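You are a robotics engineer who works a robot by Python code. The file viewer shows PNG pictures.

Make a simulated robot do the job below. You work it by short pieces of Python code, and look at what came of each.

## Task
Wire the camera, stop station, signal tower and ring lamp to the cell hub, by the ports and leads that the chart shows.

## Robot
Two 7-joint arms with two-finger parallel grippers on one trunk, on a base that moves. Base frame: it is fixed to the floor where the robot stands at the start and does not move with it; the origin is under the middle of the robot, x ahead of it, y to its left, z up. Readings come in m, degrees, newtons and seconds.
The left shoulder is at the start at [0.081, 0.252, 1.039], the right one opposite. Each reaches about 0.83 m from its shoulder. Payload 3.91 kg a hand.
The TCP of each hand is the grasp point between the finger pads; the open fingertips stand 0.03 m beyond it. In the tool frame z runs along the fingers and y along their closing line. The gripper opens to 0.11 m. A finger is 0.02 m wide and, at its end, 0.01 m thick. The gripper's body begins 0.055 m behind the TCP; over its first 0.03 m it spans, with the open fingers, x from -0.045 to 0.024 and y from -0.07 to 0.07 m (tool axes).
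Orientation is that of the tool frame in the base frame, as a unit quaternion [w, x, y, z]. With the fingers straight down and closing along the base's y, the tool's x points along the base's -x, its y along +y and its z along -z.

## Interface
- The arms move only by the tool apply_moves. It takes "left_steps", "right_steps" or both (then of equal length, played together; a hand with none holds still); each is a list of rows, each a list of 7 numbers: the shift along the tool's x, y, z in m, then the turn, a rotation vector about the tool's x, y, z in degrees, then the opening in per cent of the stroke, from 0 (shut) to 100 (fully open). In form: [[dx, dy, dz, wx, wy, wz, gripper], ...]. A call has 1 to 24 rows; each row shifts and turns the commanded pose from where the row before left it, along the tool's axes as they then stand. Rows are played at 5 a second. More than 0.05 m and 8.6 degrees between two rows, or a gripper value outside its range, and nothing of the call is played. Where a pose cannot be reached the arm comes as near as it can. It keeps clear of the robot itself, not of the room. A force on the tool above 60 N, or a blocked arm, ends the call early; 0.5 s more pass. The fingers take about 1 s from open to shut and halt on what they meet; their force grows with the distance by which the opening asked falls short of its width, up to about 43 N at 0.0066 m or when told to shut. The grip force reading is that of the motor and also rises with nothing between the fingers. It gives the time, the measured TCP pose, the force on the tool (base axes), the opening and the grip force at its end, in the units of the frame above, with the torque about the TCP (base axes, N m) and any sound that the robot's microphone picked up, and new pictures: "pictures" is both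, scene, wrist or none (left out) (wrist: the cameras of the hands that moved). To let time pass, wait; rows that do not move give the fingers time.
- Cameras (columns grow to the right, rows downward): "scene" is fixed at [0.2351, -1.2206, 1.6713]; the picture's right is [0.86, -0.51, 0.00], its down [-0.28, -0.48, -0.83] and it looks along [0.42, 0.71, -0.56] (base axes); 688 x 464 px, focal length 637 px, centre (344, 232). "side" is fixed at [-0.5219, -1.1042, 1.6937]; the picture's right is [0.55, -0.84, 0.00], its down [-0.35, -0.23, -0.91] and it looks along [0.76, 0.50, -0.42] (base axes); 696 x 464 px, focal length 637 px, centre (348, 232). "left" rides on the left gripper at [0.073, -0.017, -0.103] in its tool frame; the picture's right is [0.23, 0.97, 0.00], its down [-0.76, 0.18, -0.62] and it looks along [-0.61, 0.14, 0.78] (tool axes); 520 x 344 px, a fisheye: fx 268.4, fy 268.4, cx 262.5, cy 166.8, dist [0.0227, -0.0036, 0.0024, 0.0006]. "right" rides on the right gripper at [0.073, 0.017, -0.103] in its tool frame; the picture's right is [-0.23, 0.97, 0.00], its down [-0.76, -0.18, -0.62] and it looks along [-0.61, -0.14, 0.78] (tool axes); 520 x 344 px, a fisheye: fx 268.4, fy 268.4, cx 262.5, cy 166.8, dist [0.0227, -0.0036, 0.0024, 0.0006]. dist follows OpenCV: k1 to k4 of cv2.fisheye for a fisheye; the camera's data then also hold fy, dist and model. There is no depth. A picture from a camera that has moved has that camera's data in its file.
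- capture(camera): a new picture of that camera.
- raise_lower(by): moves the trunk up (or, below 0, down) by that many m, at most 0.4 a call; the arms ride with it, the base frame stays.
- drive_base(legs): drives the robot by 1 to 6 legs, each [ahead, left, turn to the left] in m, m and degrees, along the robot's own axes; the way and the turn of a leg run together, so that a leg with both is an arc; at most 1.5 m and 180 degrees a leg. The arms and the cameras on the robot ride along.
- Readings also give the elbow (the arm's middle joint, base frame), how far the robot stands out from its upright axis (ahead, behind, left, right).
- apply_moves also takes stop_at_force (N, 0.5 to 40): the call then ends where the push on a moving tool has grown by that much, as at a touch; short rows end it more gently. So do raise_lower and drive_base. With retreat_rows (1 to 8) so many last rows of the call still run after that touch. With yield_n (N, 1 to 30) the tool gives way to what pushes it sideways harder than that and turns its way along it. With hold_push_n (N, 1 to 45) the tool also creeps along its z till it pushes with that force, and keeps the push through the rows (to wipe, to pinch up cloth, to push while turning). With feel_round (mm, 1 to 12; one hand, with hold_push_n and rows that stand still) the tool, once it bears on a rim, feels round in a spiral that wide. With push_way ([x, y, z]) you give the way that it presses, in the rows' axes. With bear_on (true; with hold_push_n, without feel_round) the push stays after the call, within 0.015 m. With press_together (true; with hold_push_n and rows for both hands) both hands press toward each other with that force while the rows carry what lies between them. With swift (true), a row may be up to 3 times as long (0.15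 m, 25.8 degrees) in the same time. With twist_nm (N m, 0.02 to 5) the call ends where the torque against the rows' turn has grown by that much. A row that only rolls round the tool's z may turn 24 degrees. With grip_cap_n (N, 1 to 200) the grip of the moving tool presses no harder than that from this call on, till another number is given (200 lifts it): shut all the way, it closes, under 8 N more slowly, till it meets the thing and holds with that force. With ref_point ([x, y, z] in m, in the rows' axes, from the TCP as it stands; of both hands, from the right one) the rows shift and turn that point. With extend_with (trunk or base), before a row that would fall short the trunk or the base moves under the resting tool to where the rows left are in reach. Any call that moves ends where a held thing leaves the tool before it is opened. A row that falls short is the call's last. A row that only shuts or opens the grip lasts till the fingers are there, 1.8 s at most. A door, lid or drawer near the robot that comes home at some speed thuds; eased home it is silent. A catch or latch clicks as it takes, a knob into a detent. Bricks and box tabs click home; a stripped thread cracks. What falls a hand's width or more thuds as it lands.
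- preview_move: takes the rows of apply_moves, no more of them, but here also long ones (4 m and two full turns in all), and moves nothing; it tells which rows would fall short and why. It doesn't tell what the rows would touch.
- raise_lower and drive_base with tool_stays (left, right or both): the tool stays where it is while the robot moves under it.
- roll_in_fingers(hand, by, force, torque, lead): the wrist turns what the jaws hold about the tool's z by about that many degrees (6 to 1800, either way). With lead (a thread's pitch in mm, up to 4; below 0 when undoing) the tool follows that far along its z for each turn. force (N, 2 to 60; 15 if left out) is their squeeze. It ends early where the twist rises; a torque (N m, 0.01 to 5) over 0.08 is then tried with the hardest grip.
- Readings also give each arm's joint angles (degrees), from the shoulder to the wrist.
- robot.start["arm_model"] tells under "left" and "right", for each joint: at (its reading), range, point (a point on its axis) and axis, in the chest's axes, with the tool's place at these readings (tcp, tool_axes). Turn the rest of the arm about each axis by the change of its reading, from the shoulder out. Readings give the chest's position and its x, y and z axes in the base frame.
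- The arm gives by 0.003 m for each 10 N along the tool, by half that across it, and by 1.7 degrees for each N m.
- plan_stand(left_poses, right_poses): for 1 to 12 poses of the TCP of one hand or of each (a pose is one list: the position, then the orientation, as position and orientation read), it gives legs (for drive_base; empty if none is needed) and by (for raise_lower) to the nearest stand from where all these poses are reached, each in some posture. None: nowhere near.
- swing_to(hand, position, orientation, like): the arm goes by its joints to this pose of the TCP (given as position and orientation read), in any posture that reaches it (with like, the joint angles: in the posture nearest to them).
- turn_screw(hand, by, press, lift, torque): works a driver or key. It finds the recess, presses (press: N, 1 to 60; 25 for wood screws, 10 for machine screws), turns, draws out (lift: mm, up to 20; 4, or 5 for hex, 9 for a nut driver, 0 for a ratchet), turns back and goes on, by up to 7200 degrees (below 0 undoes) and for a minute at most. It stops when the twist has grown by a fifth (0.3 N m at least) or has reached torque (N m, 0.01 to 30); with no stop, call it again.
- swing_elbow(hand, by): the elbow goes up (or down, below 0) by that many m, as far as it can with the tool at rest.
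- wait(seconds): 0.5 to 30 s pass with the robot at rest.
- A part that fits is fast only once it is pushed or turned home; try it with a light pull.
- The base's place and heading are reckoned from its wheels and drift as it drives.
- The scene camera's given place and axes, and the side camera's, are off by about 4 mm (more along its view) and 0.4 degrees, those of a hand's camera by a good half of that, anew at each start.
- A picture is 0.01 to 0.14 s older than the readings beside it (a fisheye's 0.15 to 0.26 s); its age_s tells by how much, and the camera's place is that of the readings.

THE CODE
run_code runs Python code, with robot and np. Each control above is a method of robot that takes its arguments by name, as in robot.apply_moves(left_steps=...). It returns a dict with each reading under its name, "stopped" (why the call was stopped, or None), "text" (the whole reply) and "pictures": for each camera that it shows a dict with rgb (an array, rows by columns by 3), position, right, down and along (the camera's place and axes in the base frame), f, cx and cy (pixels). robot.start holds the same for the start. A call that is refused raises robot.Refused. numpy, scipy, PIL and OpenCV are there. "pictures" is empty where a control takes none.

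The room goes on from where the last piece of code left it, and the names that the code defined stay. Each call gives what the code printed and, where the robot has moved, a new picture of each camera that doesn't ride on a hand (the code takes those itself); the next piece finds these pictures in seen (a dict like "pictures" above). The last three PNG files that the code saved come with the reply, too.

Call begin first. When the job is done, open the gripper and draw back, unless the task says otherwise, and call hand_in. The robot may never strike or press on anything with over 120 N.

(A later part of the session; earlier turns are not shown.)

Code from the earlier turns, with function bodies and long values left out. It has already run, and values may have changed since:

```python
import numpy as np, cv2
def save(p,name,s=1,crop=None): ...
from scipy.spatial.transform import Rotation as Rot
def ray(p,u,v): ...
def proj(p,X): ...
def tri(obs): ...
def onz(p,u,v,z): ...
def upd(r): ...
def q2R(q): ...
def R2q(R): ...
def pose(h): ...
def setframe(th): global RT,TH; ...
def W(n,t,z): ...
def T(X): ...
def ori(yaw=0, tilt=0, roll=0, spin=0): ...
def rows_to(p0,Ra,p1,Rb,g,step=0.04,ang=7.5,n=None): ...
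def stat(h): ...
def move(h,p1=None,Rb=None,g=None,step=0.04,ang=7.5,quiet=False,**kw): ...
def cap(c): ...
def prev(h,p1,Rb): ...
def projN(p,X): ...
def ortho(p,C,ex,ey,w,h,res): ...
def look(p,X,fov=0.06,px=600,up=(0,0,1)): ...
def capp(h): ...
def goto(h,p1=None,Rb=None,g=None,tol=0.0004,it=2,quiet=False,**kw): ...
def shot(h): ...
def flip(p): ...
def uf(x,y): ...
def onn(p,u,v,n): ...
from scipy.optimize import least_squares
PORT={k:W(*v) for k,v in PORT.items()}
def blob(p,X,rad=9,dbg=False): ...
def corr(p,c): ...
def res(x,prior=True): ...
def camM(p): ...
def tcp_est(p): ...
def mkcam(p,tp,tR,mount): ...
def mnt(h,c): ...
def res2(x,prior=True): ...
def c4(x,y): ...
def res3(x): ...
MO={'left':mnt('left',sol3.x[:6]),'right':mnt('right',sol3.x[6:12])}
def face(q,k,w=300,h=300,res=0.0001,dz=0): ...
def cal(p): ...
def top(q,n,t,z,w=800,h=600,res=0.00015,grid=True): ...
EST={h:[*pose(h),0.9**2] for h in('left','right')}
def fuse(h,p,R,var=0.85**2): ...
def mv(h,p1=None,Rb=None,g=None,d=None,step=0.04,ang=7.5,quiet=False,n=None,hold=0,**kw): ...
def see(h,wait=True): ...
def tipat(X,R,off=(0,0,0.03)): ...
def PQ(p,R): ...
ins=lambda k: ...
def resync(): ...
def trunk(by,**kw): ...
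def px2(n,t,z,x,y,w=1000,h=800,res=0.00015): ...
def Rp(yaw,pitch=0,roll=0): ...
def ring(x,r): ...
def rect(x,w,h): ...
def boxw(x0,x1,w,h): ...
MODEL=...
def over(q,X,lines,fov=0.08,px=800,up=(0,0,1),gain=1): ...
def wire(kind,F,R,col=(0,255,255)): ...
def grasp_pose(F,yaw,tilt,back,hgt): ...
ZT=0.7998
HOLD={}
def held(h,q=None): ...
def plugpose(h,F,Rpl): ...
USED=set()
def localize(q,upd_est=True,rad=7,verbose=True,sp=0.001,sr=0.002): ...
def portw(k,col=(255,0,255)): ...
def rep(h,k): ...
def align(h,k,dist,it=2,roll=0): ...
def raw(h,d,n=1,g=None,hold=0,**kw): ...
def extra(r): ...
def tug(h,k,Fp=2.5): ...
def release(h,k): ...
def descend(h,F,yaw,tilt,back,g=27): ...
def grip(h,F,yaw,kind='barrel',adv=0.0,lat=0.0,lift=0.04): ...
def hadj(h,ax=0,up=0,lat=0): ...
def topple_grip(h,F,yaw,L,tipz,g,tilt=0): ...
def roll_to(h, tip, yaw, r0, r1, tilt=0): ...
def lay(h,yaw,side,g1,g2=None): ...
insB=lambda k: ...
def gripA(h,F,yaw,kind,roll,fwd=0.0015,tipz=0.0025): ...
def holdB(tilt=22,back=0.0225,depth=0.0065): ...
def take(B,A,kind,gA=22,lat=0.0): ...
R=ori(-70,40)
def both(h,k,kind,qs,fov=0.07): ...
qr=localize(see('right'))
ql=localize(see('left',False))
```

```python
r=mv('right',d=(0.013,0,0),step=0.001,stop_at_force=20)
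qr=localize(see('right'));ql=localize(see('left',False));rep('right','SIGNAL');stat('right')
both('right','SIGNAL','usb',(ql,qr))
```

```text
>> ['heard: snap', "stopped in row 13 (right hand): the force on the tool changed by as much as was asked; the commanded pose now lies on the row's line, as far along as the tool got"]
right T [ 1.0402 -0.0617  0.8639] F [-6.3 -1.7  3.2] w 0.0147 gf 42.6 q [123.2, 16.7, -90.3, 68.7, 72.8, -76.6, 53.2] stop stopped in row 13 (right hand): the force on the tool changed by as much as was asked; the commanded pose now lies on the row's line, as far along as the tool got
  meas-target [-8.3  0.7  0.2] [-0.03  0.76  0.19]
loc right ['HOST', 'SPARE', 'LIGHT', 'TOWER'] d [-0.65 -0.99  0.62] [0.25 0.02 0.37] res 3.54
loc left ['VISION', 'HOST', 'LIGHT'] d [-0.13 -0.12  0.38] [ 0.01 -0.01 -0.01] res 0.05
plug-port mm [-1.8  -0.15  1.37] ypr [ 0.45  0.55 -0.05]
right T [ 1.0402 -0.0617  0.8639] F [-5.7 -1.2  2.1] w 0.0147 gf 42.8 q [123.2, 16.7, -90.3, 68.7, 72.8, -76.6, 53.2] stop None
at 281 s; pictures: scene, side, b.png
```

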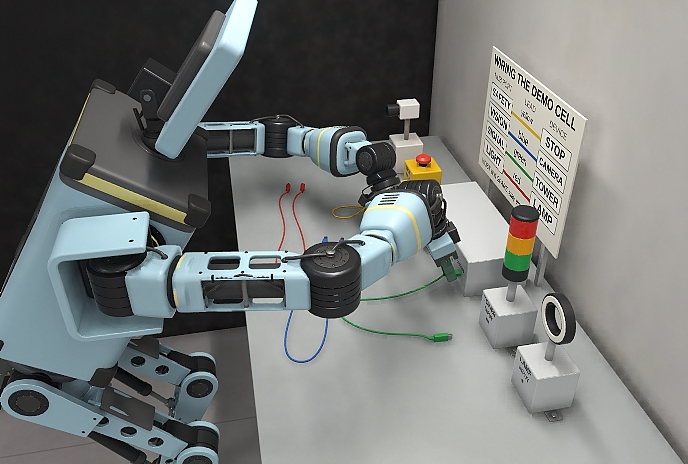

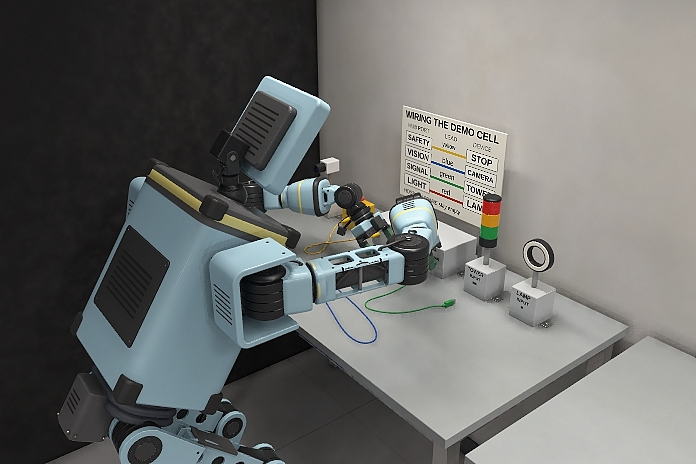

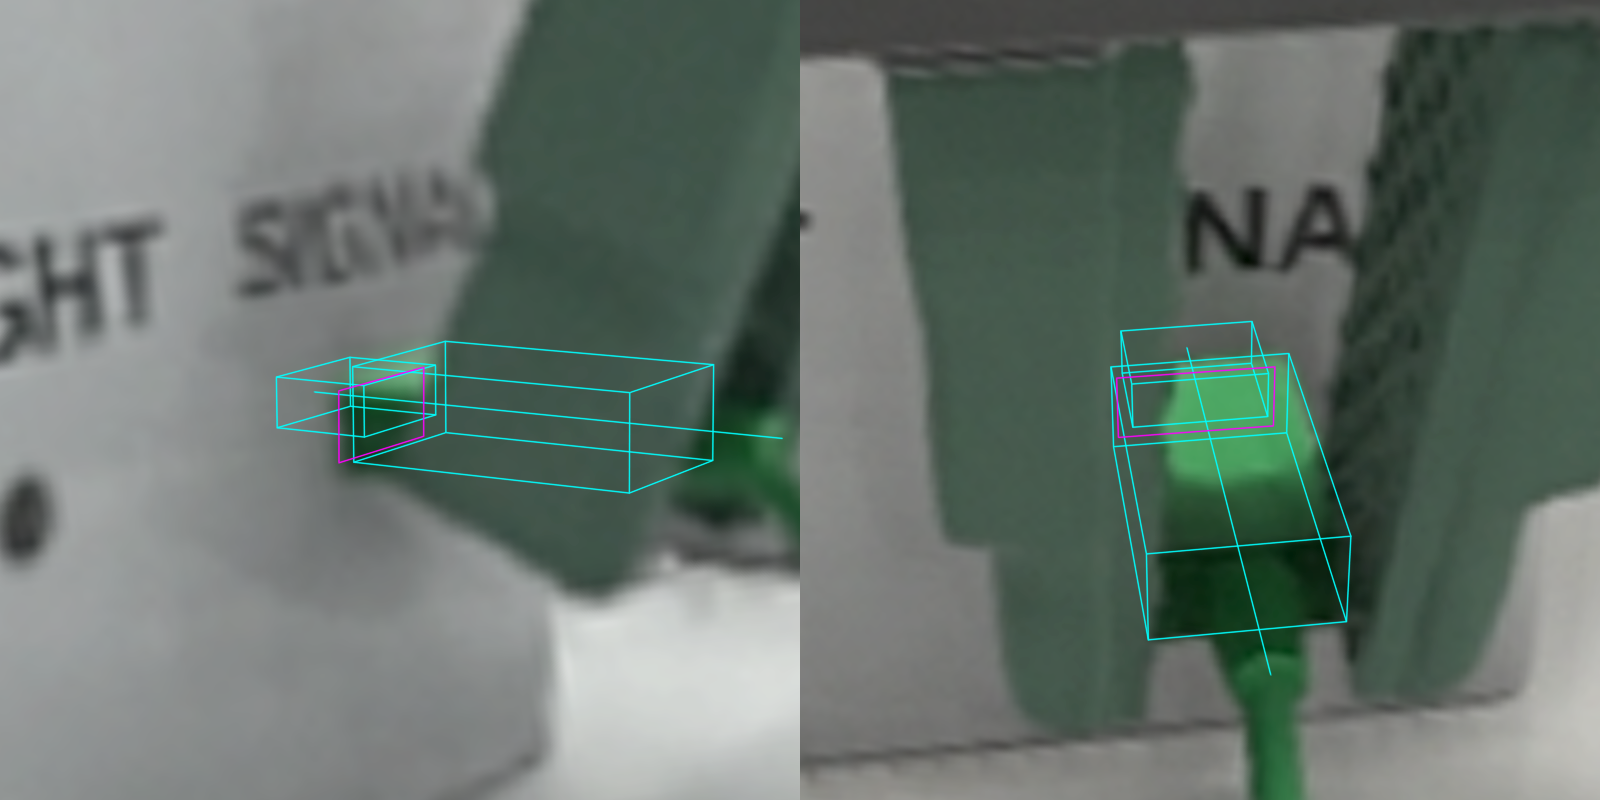

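```python
_loc=localize
def localize(q,upd_est=True,rad=7,verbose=True,sp=0.001,sr=0.002):
    h=q['h'];ob=[]
    for k,X in PORT.items():
        if k in USED or np.linalg.norm(X-q['position'])>0.40: continue
        b=blob(q,X,rad)
        if b is not None: ob.append((k,np.array(b)))
    mk=lambda x: mkcam(q,q['tp']+x[:3],Rot.from_rotvec(x[3:]).as_matrix()@q['tR'],MO[h])
    while True:
        if not ob: print('no ports');return q
        f=lambda x: np.concatenate([np.concatenate([(proj(mk(x),PORT[k])-b)/0.15 for k,b in ob]),x/np.array([sp]*3+[sr]*3)])
        s=least_squares(f,np.zeros(6),x_scale=0.001,loss='soft_l1',f_scale=1.0)
        e=np.linalg.norm(f(s.x)[:-6].reshape(-1,2),axis=1)*0.15
        if e.max()<0.5: break
        ob.pop(int(e.argmax()))
    q2=mk(s.x)
    if verbose: print('loc',h,[k for k,b in ob],'d',(T(s.x[:3])*1000).round(2),np.degrees(T(s.x[3:])).round(2),'res',e.max().round(2))
    if upd_est: EST[h]=[q2['tp'],q2['tR'],0.25**2]
    return q2
q=tug('right','SIGNAL',1.5)
release('right','SIGNAL')
ql=localize(see('left'))
save(over(ql,PORT['SIGNAL']+W(-0.01,0,0),wire('usb',PORT['SIGNAL'],Rp(0)),0.07,800),'a.png')
mv('left',W(0.93,0.16,0.95),ori(-30,20))
R=ori(-5,10)
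mv('right',W(1.0,-0.2,0.91),R,g=70)
mv('right',tipat(W(0.99,-0.205,ZT+0.04),R),R)
q=localize(see('right'))
save(flip(q),'b.png',2)
save(top(q,0.98,-0.21,ZT+0.008,800,800,0.0001),'c.png')
```

```text
right T [ 1.0401 -0.0617  0.8637] F [ 1.  -0.5  2.2] w 0.0147 []
right T [ 1.0395 -0.062   0.8634] F [2.9 0.1 1. ] w 0.0147 []
loc right ['SPARE', 'LIGHT', 'TOWER'] d [ 1.42 -0.1   0.29] [ 0.02 -0.01 -0.05] res 0.05
plug-port mm [-0.9   0.13  0.69] ypr [-0.05 -0.37 -0.27]
right T [ 1.0396 -0.0619  0.8636] F [-3.  -0.8  2.5] w 0.0147 []
right T [ 1.0405 -0.0613  0.8631] F [-0.1 -0.4 -0.2] w 0.0326 []
loc left ['VISION', 'HOST', 'LIGHT'] d [ 0.52 -0.02 -0.32] [-0.02  0.    0.01] res 0.07
left T [0.9277 0.1575 0.9502] F [-0.2  0.3 -0.9] w 0.1097 gf 0.0 q [124.9, 34.7, -77.3, 100.7, 81.6, -87.2, 36.5] stop None
  meas-target [-2.3 -2.5  0.2] [ 0.22 -0.18  0.5 ]
right T [ 0.9998 -0.1996  0.909 ] F [-0.6 -0.3 -0.4] w 0.0774 gf 0.1 q [126.6, 34.5, -86.0, 76.7, 84.3, -89.0, 46.0] stop None
  meas-target [-0.2  0.4 -1. ] [ 0.4  -0.28  0.3 ]
right T [ 0.9873 -0.2035  0.8703] F [ 0.6  0.2 -0.4] w 0.0774 gf 0.1 q [122.9, 36.9, -86.7, 81.2, 81.6, -86.2, 48.5] stop None
  meas-target [2.5 1.  1. ] [-0.11  0.06  0.24]
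loc right ['LIGHT'] d [ 1.07 -0.42  1.01] [ 0.03 -0.02 -0.05] res 0.02
at 292 s; pictures: scene, side, a.png, b.png, c.png
```

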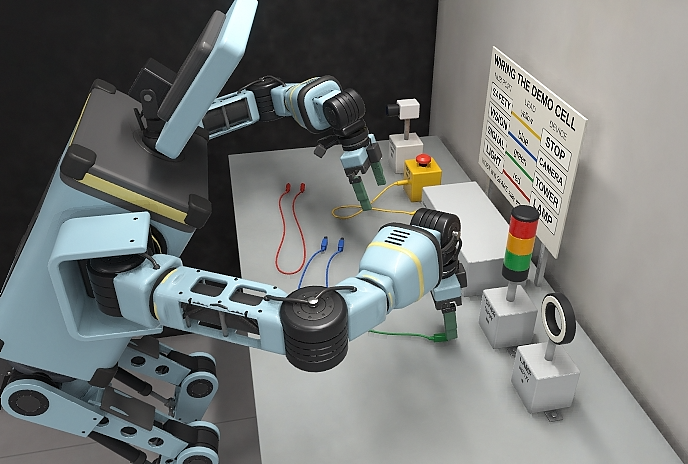

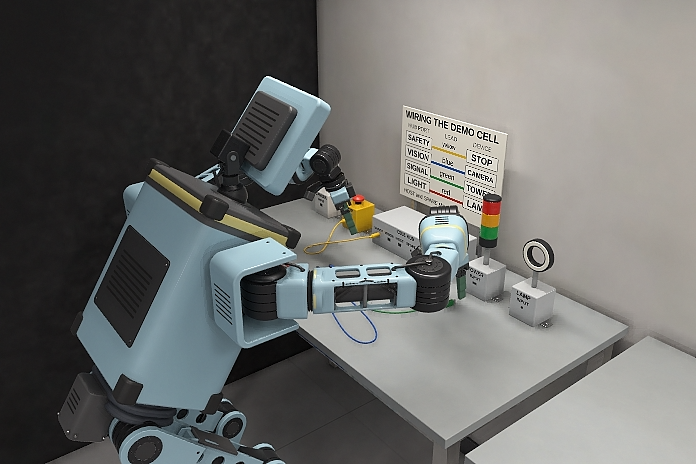

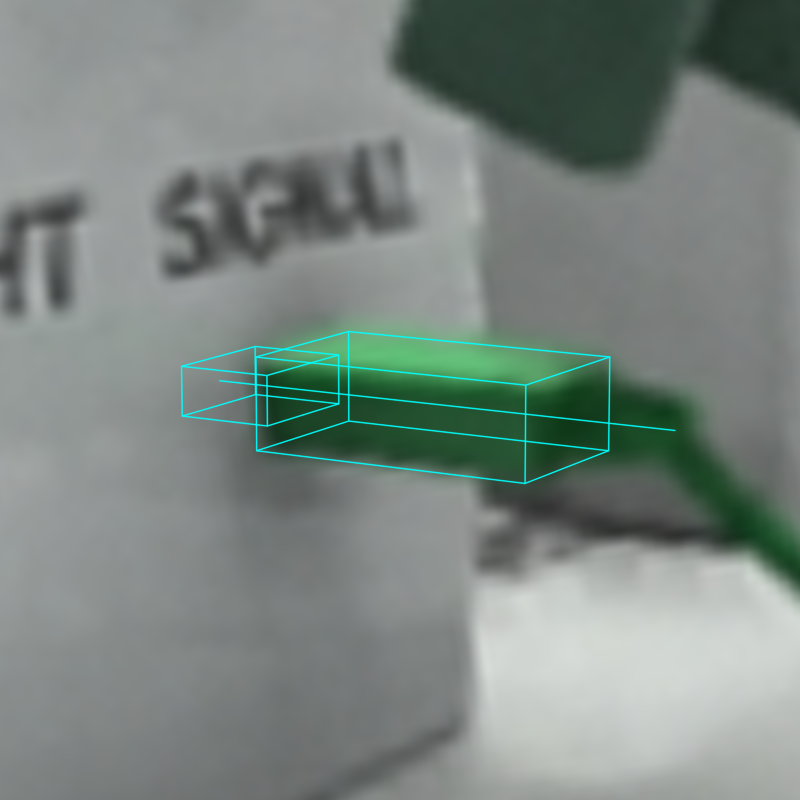

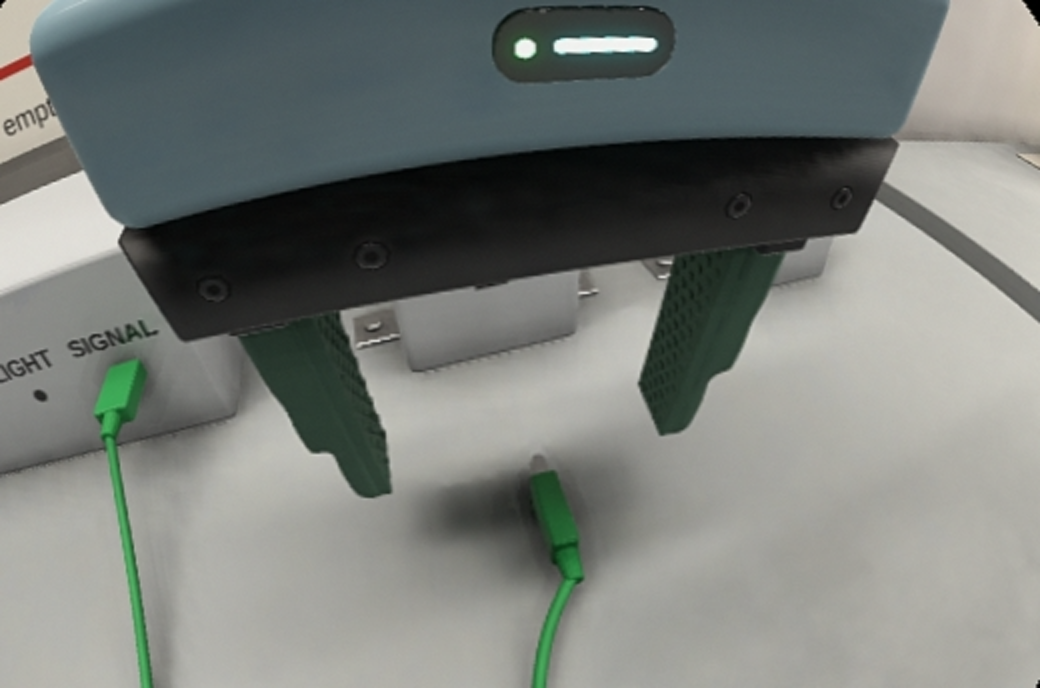

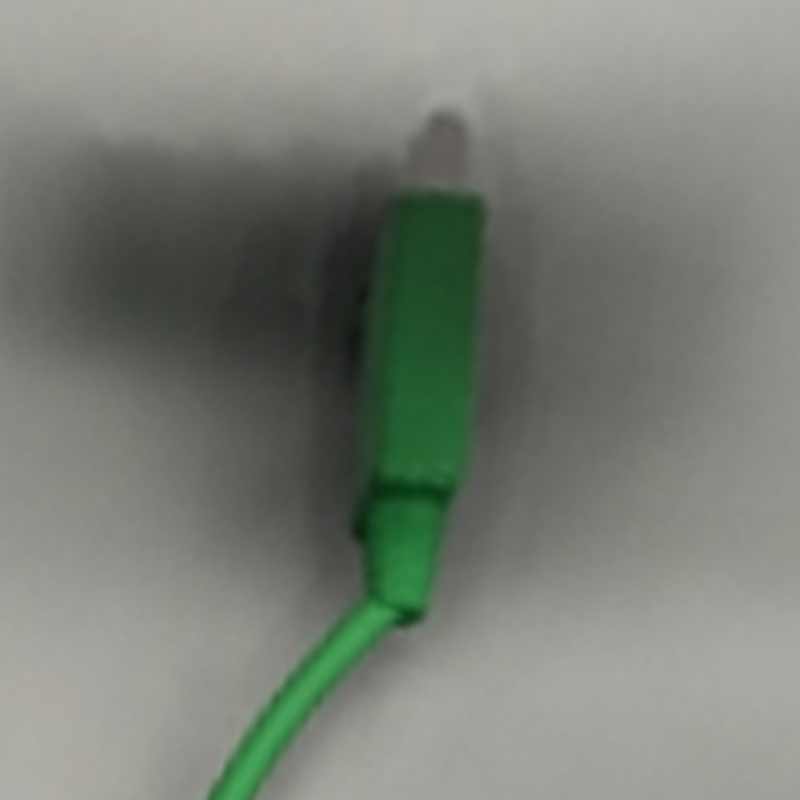

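```python
save(top(q,0.98,-0.21,ZT+0.0155,800,800,0.0001),'c.png')
for n,t in((0.88,-0.10),(0.85,-0.12),(0.90,-0.13)):
    R=ori(0,0);print(n,t);prev('left',tipat(W(n,t,ZT+0.003),R),R)
s=cap('scene');save(s,'a.png',3,(260,200,520,400))
```

```text
0.88 -0.1
every row is in reach
0.85 -0.12
every row is in reach
0.9 -0.13
left hand would fall short: row 6 (row 6: the arm would meet the robot's body; short by 0.032 m and 4.0 degrees; no clear posture reaches the last pose from here; it does with the base 0.1 m ahead and 0.0 to the left; it does with the tool turned by [-14.0, 5.0, 0.0] degrees about the base axes; with extend_with the robot looks for a place from which the rows are in reach)
at 292 s; pictures: scene, side, c.png, a.png
```

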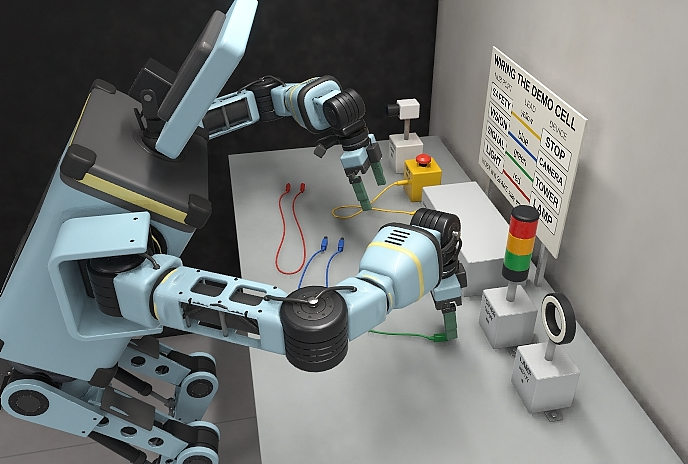

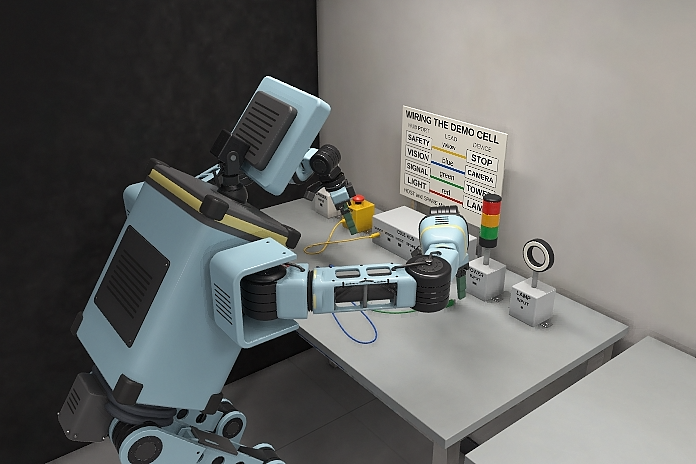

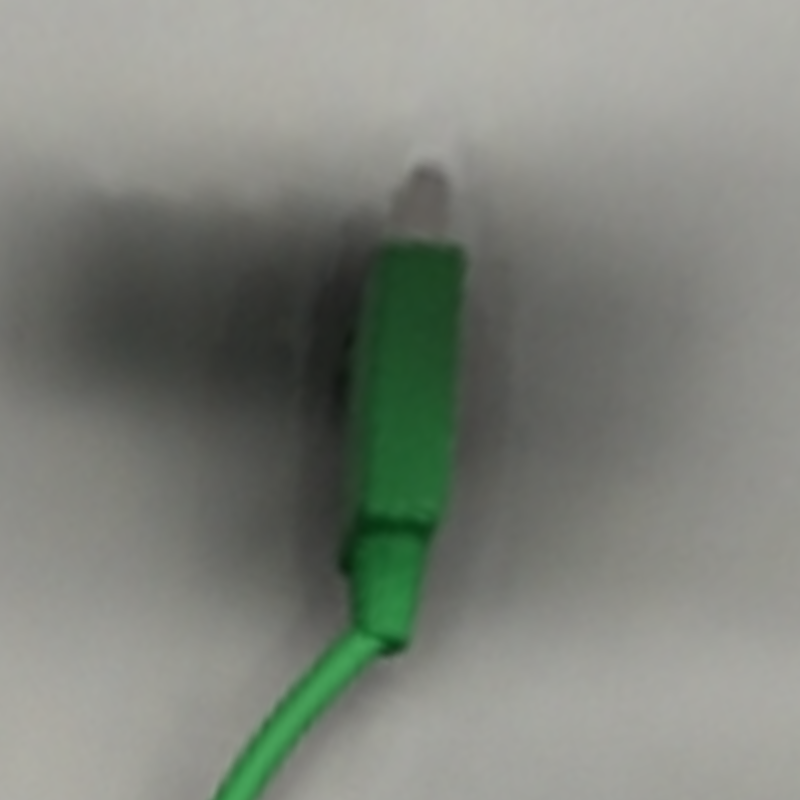

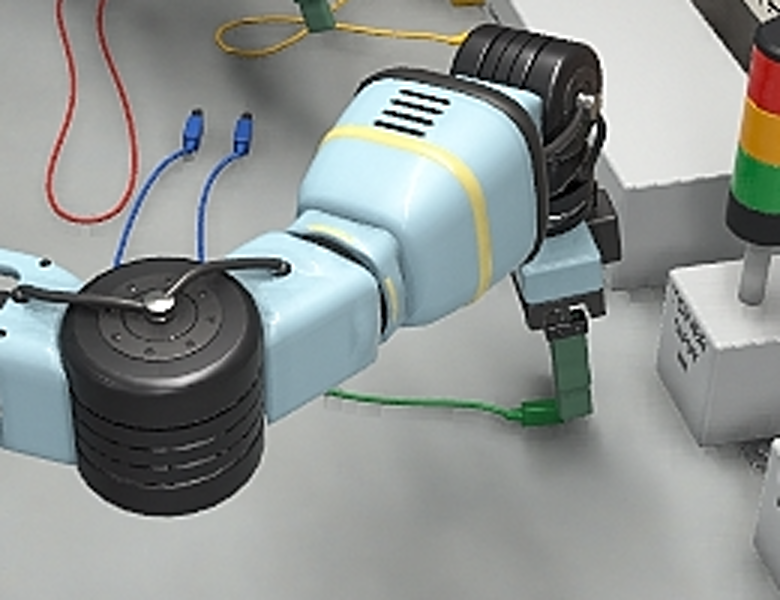

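```python
Fg2=px2(0.98,-0.21,ZT+.008,424,243,800,800,0.0001);yg=-5.5
q,C=topple_grip('right',Fg2,yg,0.027,0.0045,25,tilt=10)
def relocate(h,n,t,yaw,tilt,H=0.045,g=25):
    mv(h,g=0,hold=5)
    mv(h,d=(0,0,H),step=0.015,quiet=True)
    R=ori(yaw,tilt)
    mv(h,tipat(W(n,t,ZT+H),R),R,step=0.015)
    mv(h,d=(0,0,-H+0.012),step=0.01,quiet=True)
    mv(h,d=(0,0,-0.014),step=0.002,stop_at_force=2,quiet=True)
    mv(h,g=g,hold=4,quiet=True)
    mv(h,d=(0,0,0.04),step=0.01,quiet=True)
    mv(h,g=60,hold=2,quiet=True)
    return see(h)
q=relocate('right',0.91,0.0,30,10)
save(flip(q),'b.png',2)
save(top(q,0.91,0.0,ZT+0.0155,800,800,0.0001),'a.png')
```

```text
right T [ 0.9775 -0.2107  0.8345] F [ 0.5  0.5 -0.3] w 0.0276 gf 0.0 q [120.9, 39.3, -89.4, 84.5, 80.5, -82.0, 50.3] stop None
  meas-target [ 0.4 -0.1  0.7] [ 0.23 -0.27  0.06]
right T [ 0.9775 -0.2104  0.8346] F [-0.   0.1  0.3] w 0.0078 gf 42.7 q [121.0, 39.1, -89.5, 84.3, 80.3, -82.4, 50.5] stop None
  meas-target [0.4 0.3 0.7] [-0.23  0.1   0.13]
right T [ 0.9035 -0.0014  0.8731] F [-0.6 -0.4 -0.7] w 0.0078 gf 43.2 q [124.1, 19.9, -87.4, 92.5, 84.1, -85.2, 42.0] stop None
  meas-target [-2.   1.2 -1.2] [ 0.07 -0.02  0.06]
  >> ["stopped in row 6 (right hand): the force on the tool changed by as much as was asked; the commanded pose now lies on the row's line, as far along as the tool got"]
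at 309 s; pictures: scene, side, b.png, a.png
```

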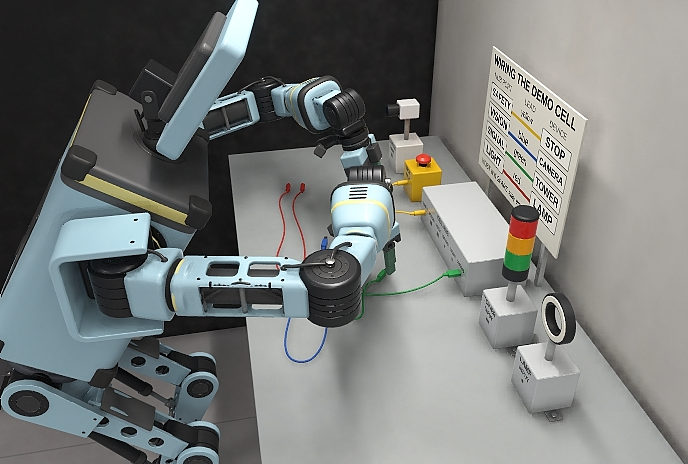

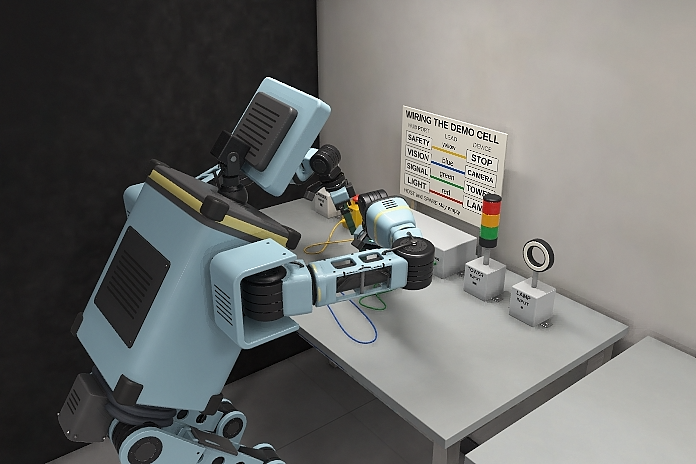

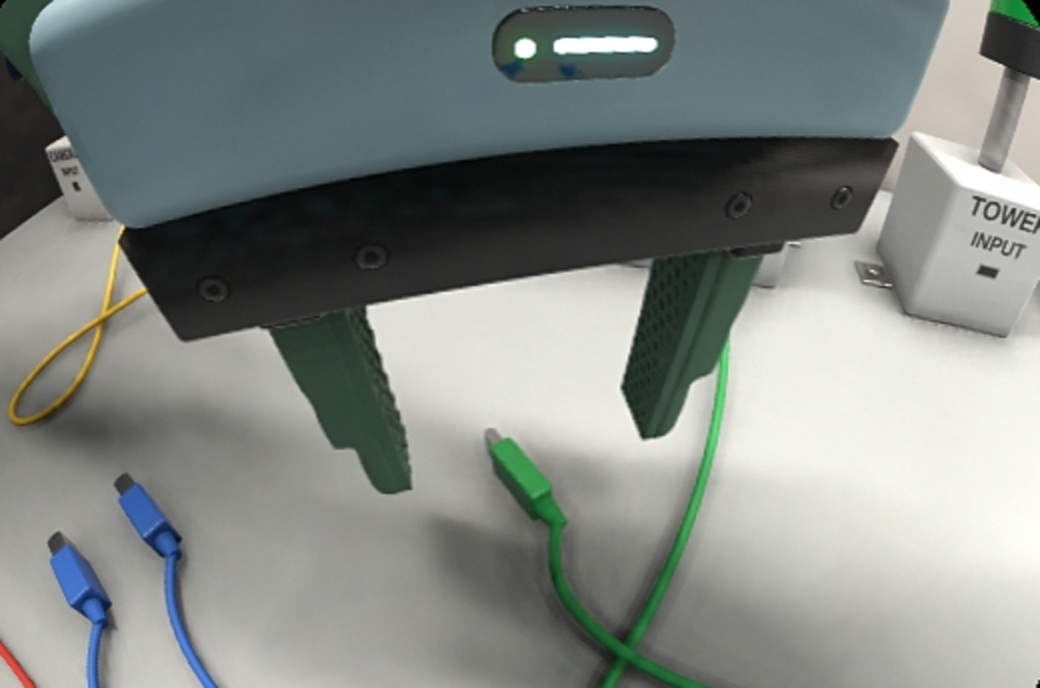

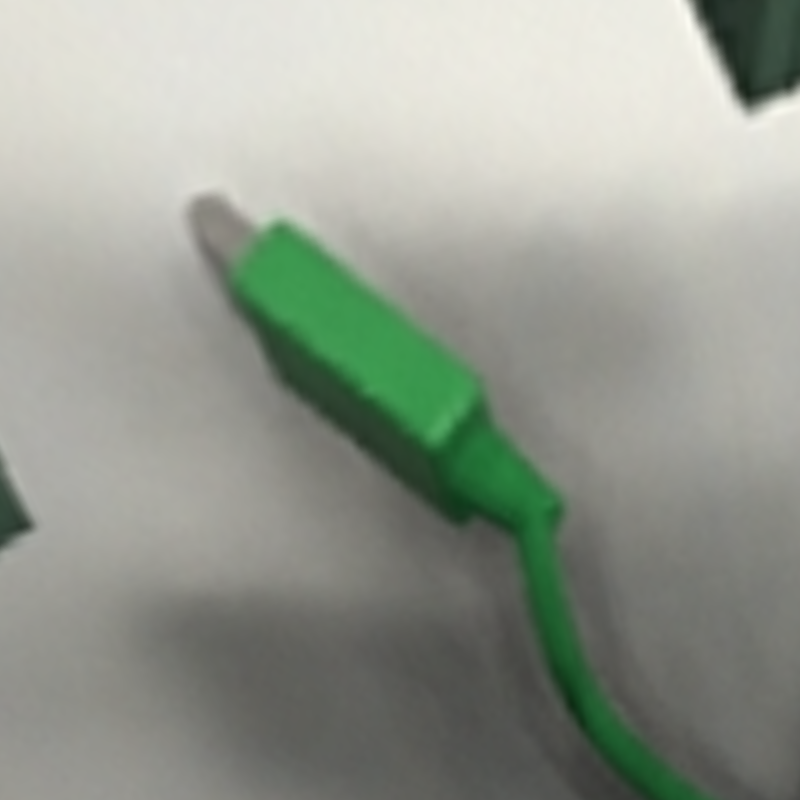

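```python
Fg2=px2(0.91,0.0,ZT+.0078,257,247,800,800,0.0001);yg=49
mv('right',W(0.90,-0.25,0.95),ori(10,15),g=28)
R=ori(yg,0)
mv('left',W(0.91,0.08,0.92),ori(20,5),g=25)
gripA('left',Fg2,yg,'usb',90)
Hc=W(0.93,-0.03,0.89);ps=15
pA,RA=plugpose('left',Hc,Rp(ps,0,45))
mv('left',pA,RA,step=0.015,ang=6)
HOLD['right']=holdB()
def approachB(B,A,kind,g):
    see(A)
    Fh,Rh=held(A);pB,RB=plugpose(B,Fh,Rh)
    mv(B,pB-RB[:,2]*0.08,RB,g=g,step=0.025)
    mv(B,pB-RB[:,2]*0.03,RB,step=0.01,stop_at_force=3)
    qa=see(A);qb=see(B,False)
    save(np.hstack([over(x,held(A)[0]-Rh[:,0]*0.012,wire(kind,*held(A)),0.08,800,gain=1.3) for x in(qa,qb)]),'b.png')
approachB('right','left','usb',28)
```

```text
right T [ 0.9    -0.2502  0.9518] F [ 0.3 -0.3  0. ] w 0.0306 gf 0.1 q [131.6, 55.2, -82.8, 105.2, 88.4, -90.5, 39.5] stop None
  meas-target [ 0.  -0.2  1.8] [-0.05  0.01 -0.26]
left T [0.9075 0.0778 0.9191] F [ 0.4 -0.7 -0.1] w 0.0273 gf 0.0 q [124.8, 15.1, -80.7, 85.2, 85.5, -100.3, 90.4] stop None
  meas-target [-2.5 -2.2 -0.9] [ 0.52 -0.04  0.29]
[0.0011 0.     0.0245]
left T [0.9247 0.0162 0.8737] F [ 0.8  0.4 -0.5] w 0.0076 gf 43.1 q [120.2, 3.9, -80.8, 69.0, 83.7, -97.0, 114.2] stop None
  meas-target [-1.   0.8  1.6] [-0.1   0.05  0.01]
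left T [ 0.9245 -0.0118  0.9066] F [0.  0.  0.4] w 0.0076 gf 43.2 q [107.9, 20.8, -68.7, 92.0, 82.0, -61.1, 81.3] stop None
  meas-target [-2.1  1.2 -0.7] [ 0.04  0.18 -0.05]
right T [ 0.8911 -0.1114  0.9573] F [0.1 0.6 0. ] w 0.0306 gf 0.1 q [114.3, 54.0, -71.4, 107.1, 109.6, -57.7, 41.7] stop None
  meas-target [ 3.2 -0.3 -0.3] [ 0.09  0.15 -0.06]
right T [ 0.8974 -0.0748  0.9246] F [0.1 0.8 0.1] w 0.0306 gf 0.0 q [113.2, 49.1, -75.2, 106.3, 104.5, -52.8, 44.5] stop None
  meas-target [-0.2 -0.1 -0.2] [ 0.24  0.12 -0.05]
at 328 s; pictures: scene, side, a.png, b.png
```

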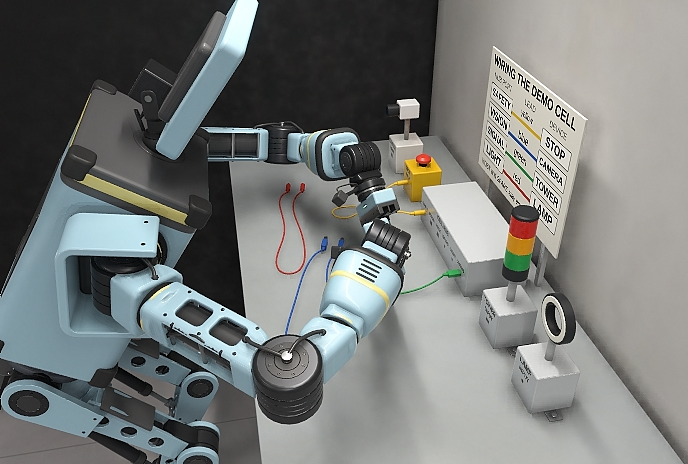

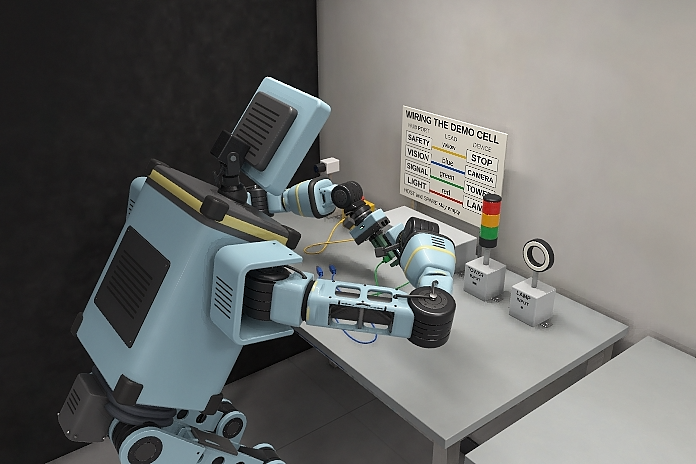

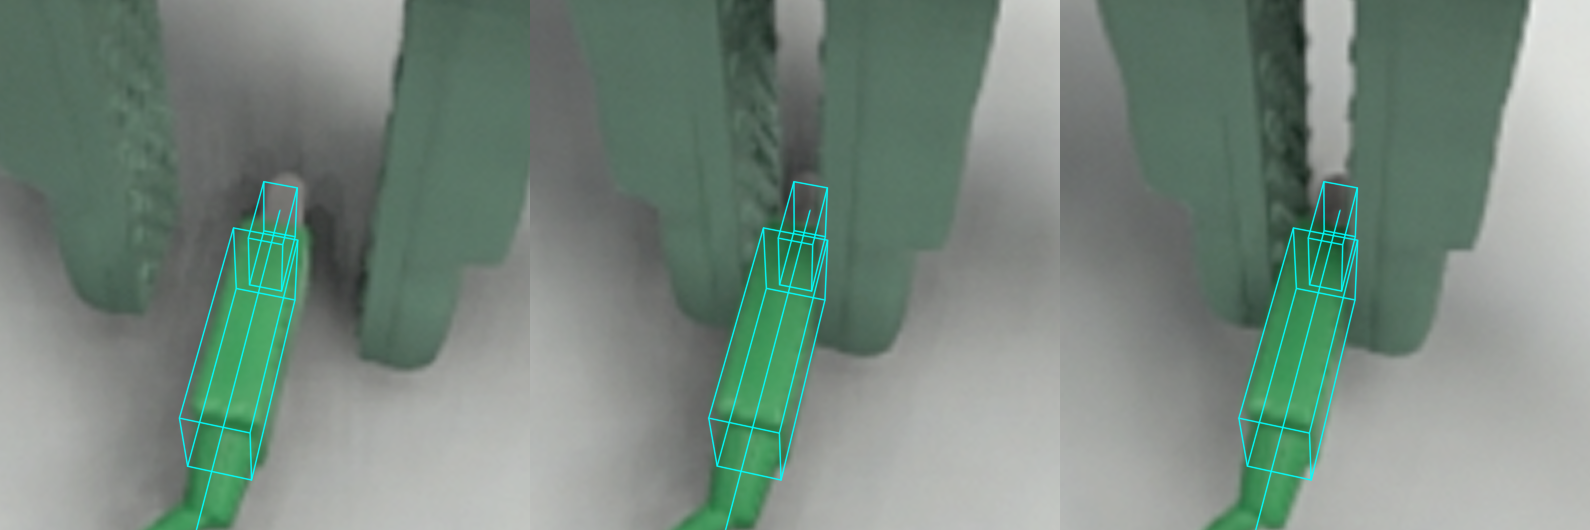

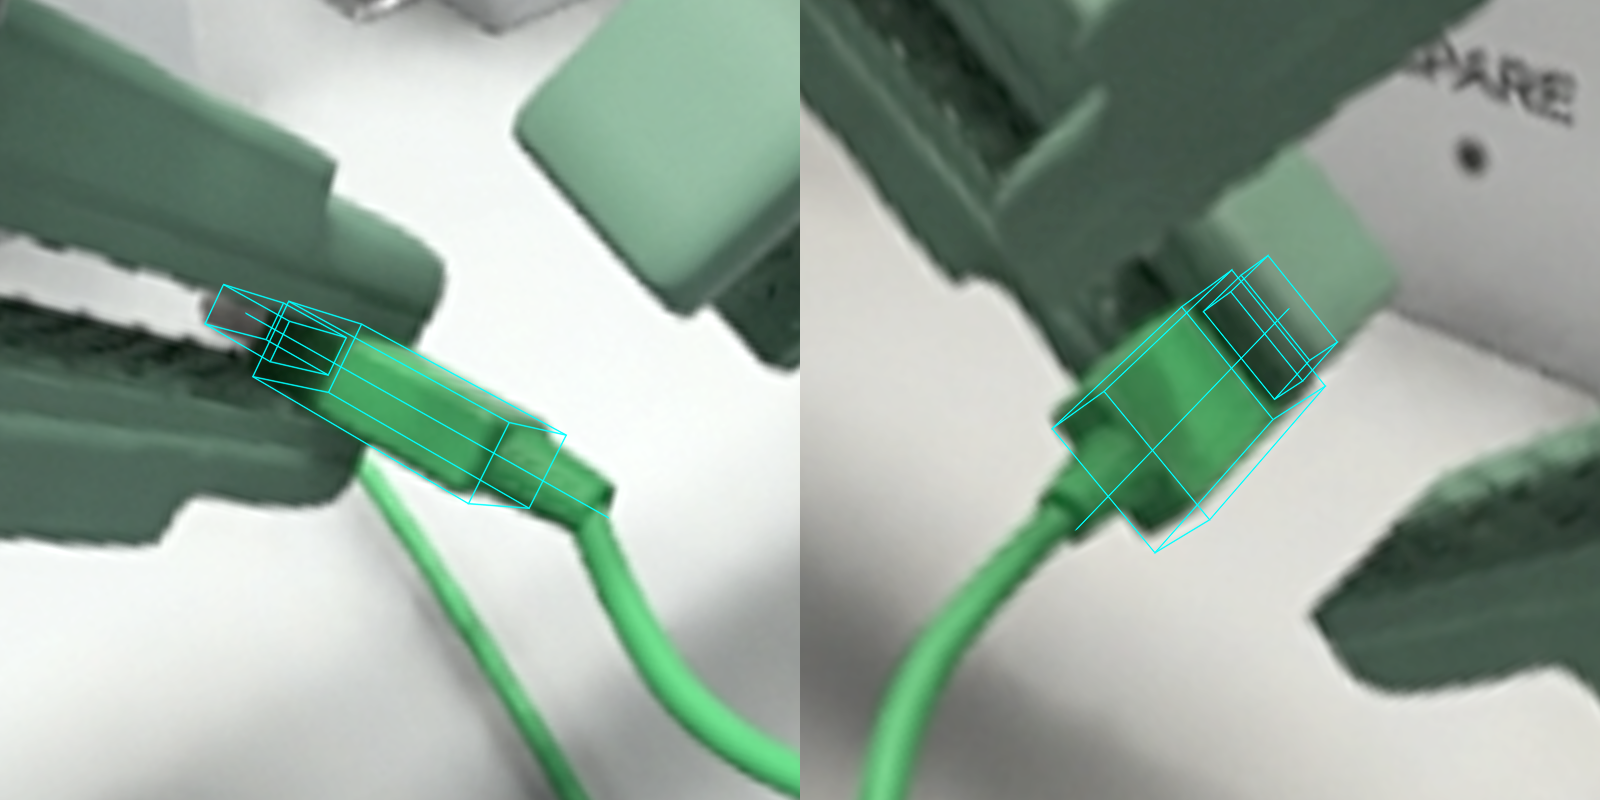

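```python
hadj('left',0.0002,0,0.0016)
Fh,Rh=held('left');pB,RB=plugpose('right',Fh,Rh)
r=mv('right',pB,RB,step=0.004,stop_at_force=3)
if not r['stopped']:
    qr=see('right')
    save(over(qr,held('left')[0]-Rh[:,0]*0.012,wire('usb',*held('left')),0.08,800,gain=1.3),'a.png')
    take('right','left','usb')
```

```text
right T [ 0.9027 -0.051   0.9047] F [-0.5 -0.2  0. ] w 0.0306 gf 0.1 q [111.7, 45.5, -76.6, 105.0, 100.9, -50.6, 46.3] stop None
  meas-target [-0.3  0.5 -1.5] [ 0.11  0.02 -0.11]
right T [ 0.9027 -0.0508  0.9048] F [-1.1 -1.4  0.2] w 0.0151 gf 42.8 q [111.8, 45.5, -76.7, 105.2, 100.3, -50.4, 46.7] stop None
  meas-target [-0.1  0.7 -1.2] [-0.26 -0.3  -0.15]
left T [ 0.9248 -0.0113  0.9067] F [-0.   1.9 -1. ] w 0.0076 gf 43.0 q [108.0, 20.8, -68.7, 92.1, 81.8, -61.3, 81.5] stop None
left T [ 0.9245 -0.0123  0.9067] F [-0.6 -0.4  0.2] w 0.0239 gf 0.0 q [108.1, 20.7, -68.8, 92.0, 81.8, -61.3, 81.6] stop None
  meas-target [-1.5  0.3 -0.3] [0.26 0.03 0.01]
right T [ 0.9031 -0.0498  0.9054] F [ 0.3 -0.1  0.3] w 0.0151 gf 42.9 q [111.7, 45.4, -76.6, 105.2, 100.4, -50.3, 46.5] stop None
at 336 s; pictures: scene, side, a.png, b.png
```

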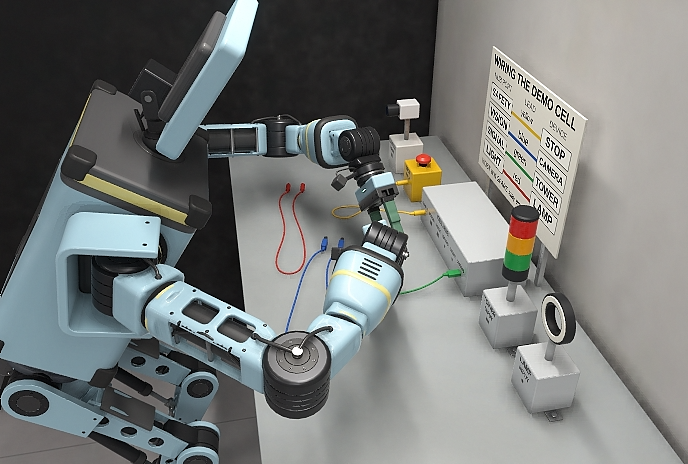

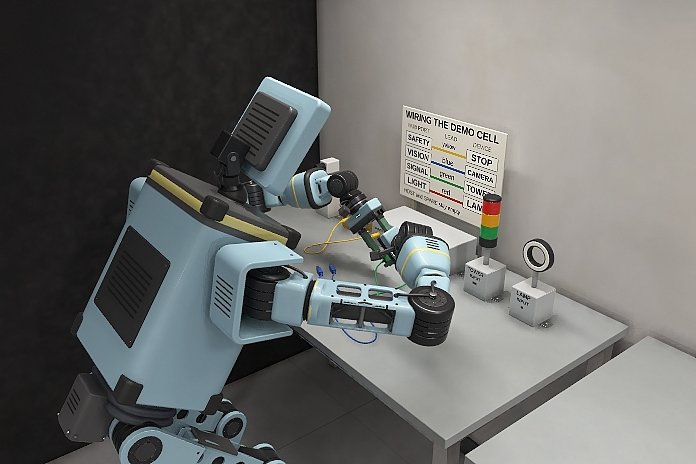

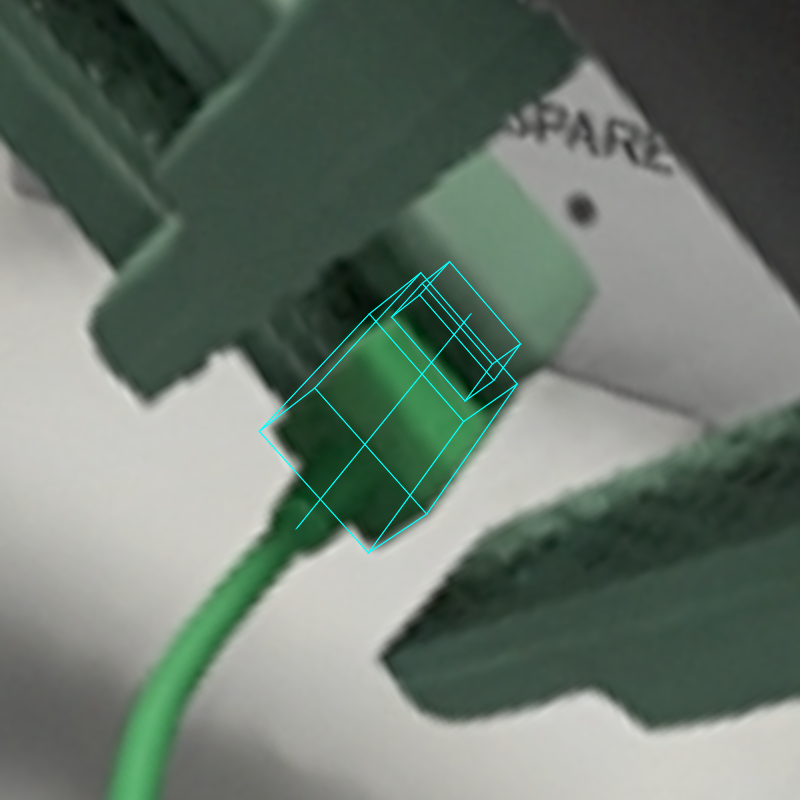

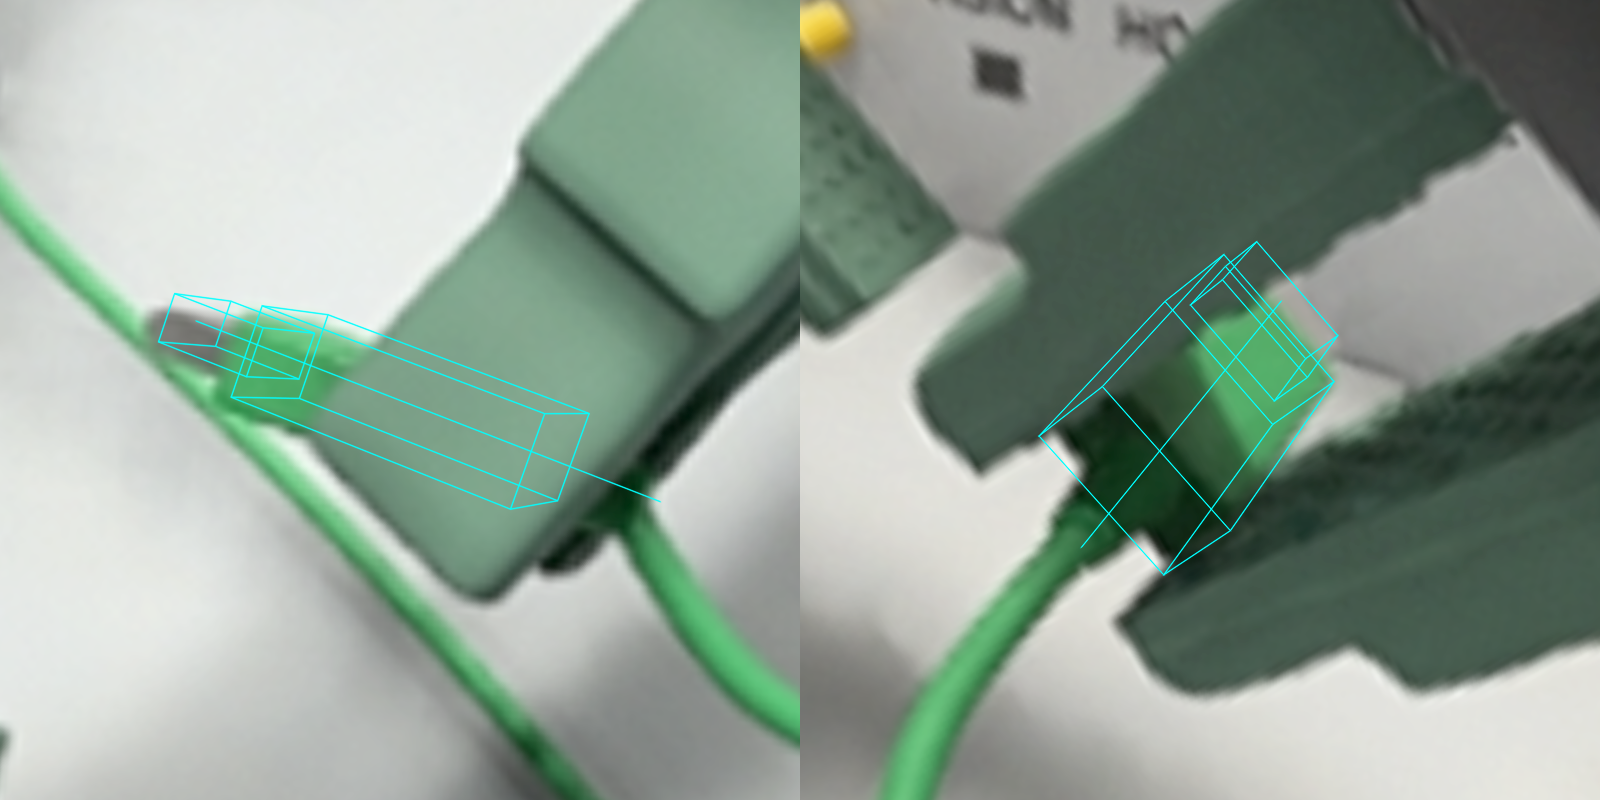

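```python
mv('left',W(0.93,0.12,0.95),ori(-30,20),g=100,quiet=True)
mv('right',*plugpose('right',W(1.0,-0.10,0.875),Rp(0)),step=0.015,ang=6)
R=ori(-75,40)
mv('left',W(0.975,0.02,0.895),R)
qr=localize(see('right'));ql=localize(see('left',False));rep('right','TOWER')
both('right','TOWER','usb',(ql,qr))
```

```text
right T [ 0.9707 -0.1006  0.8965] F [ 0.5 -0.2  0.7] w 0.0151 gf 42.9 q [129.4, 30.2, -93.1, 93.1, 75.4, -79.7, 63.6] stop None
  meas-target [ 2.  -0.6 -0.3] [-0.25 -0.05  0.31]
left T [0.9762 0.0194 0.8949] F [ 0.8 -0.4 -0.3] w 0.1099 gf 0.0 q [112.5, 19.9, -71.9, 79.4, 89.7, -63.6, -19.7] stop None
  meas-target [ 1.2 -0.6 -0.1] [-0.07  0.22 -0.13]
loc right ['VISION', 'HOST', 'SPARE', 'LIGHT', 'TOWER', 'LAMP'] d [1.7  0.41 0.81] [-0.   -0.03  0.12] res 0.14
loc left ['HOST', 'SPARE', 'TOWER'] d [ 1.51 -0.14  0.03] [-0.19 -0.04  0.11] res 0.07
plug-port mm [-70.18 117.89  34.29] ypr [ 0.2  -0.04 -0.04]
at 343 s; pictures: scene, side, b.png
```

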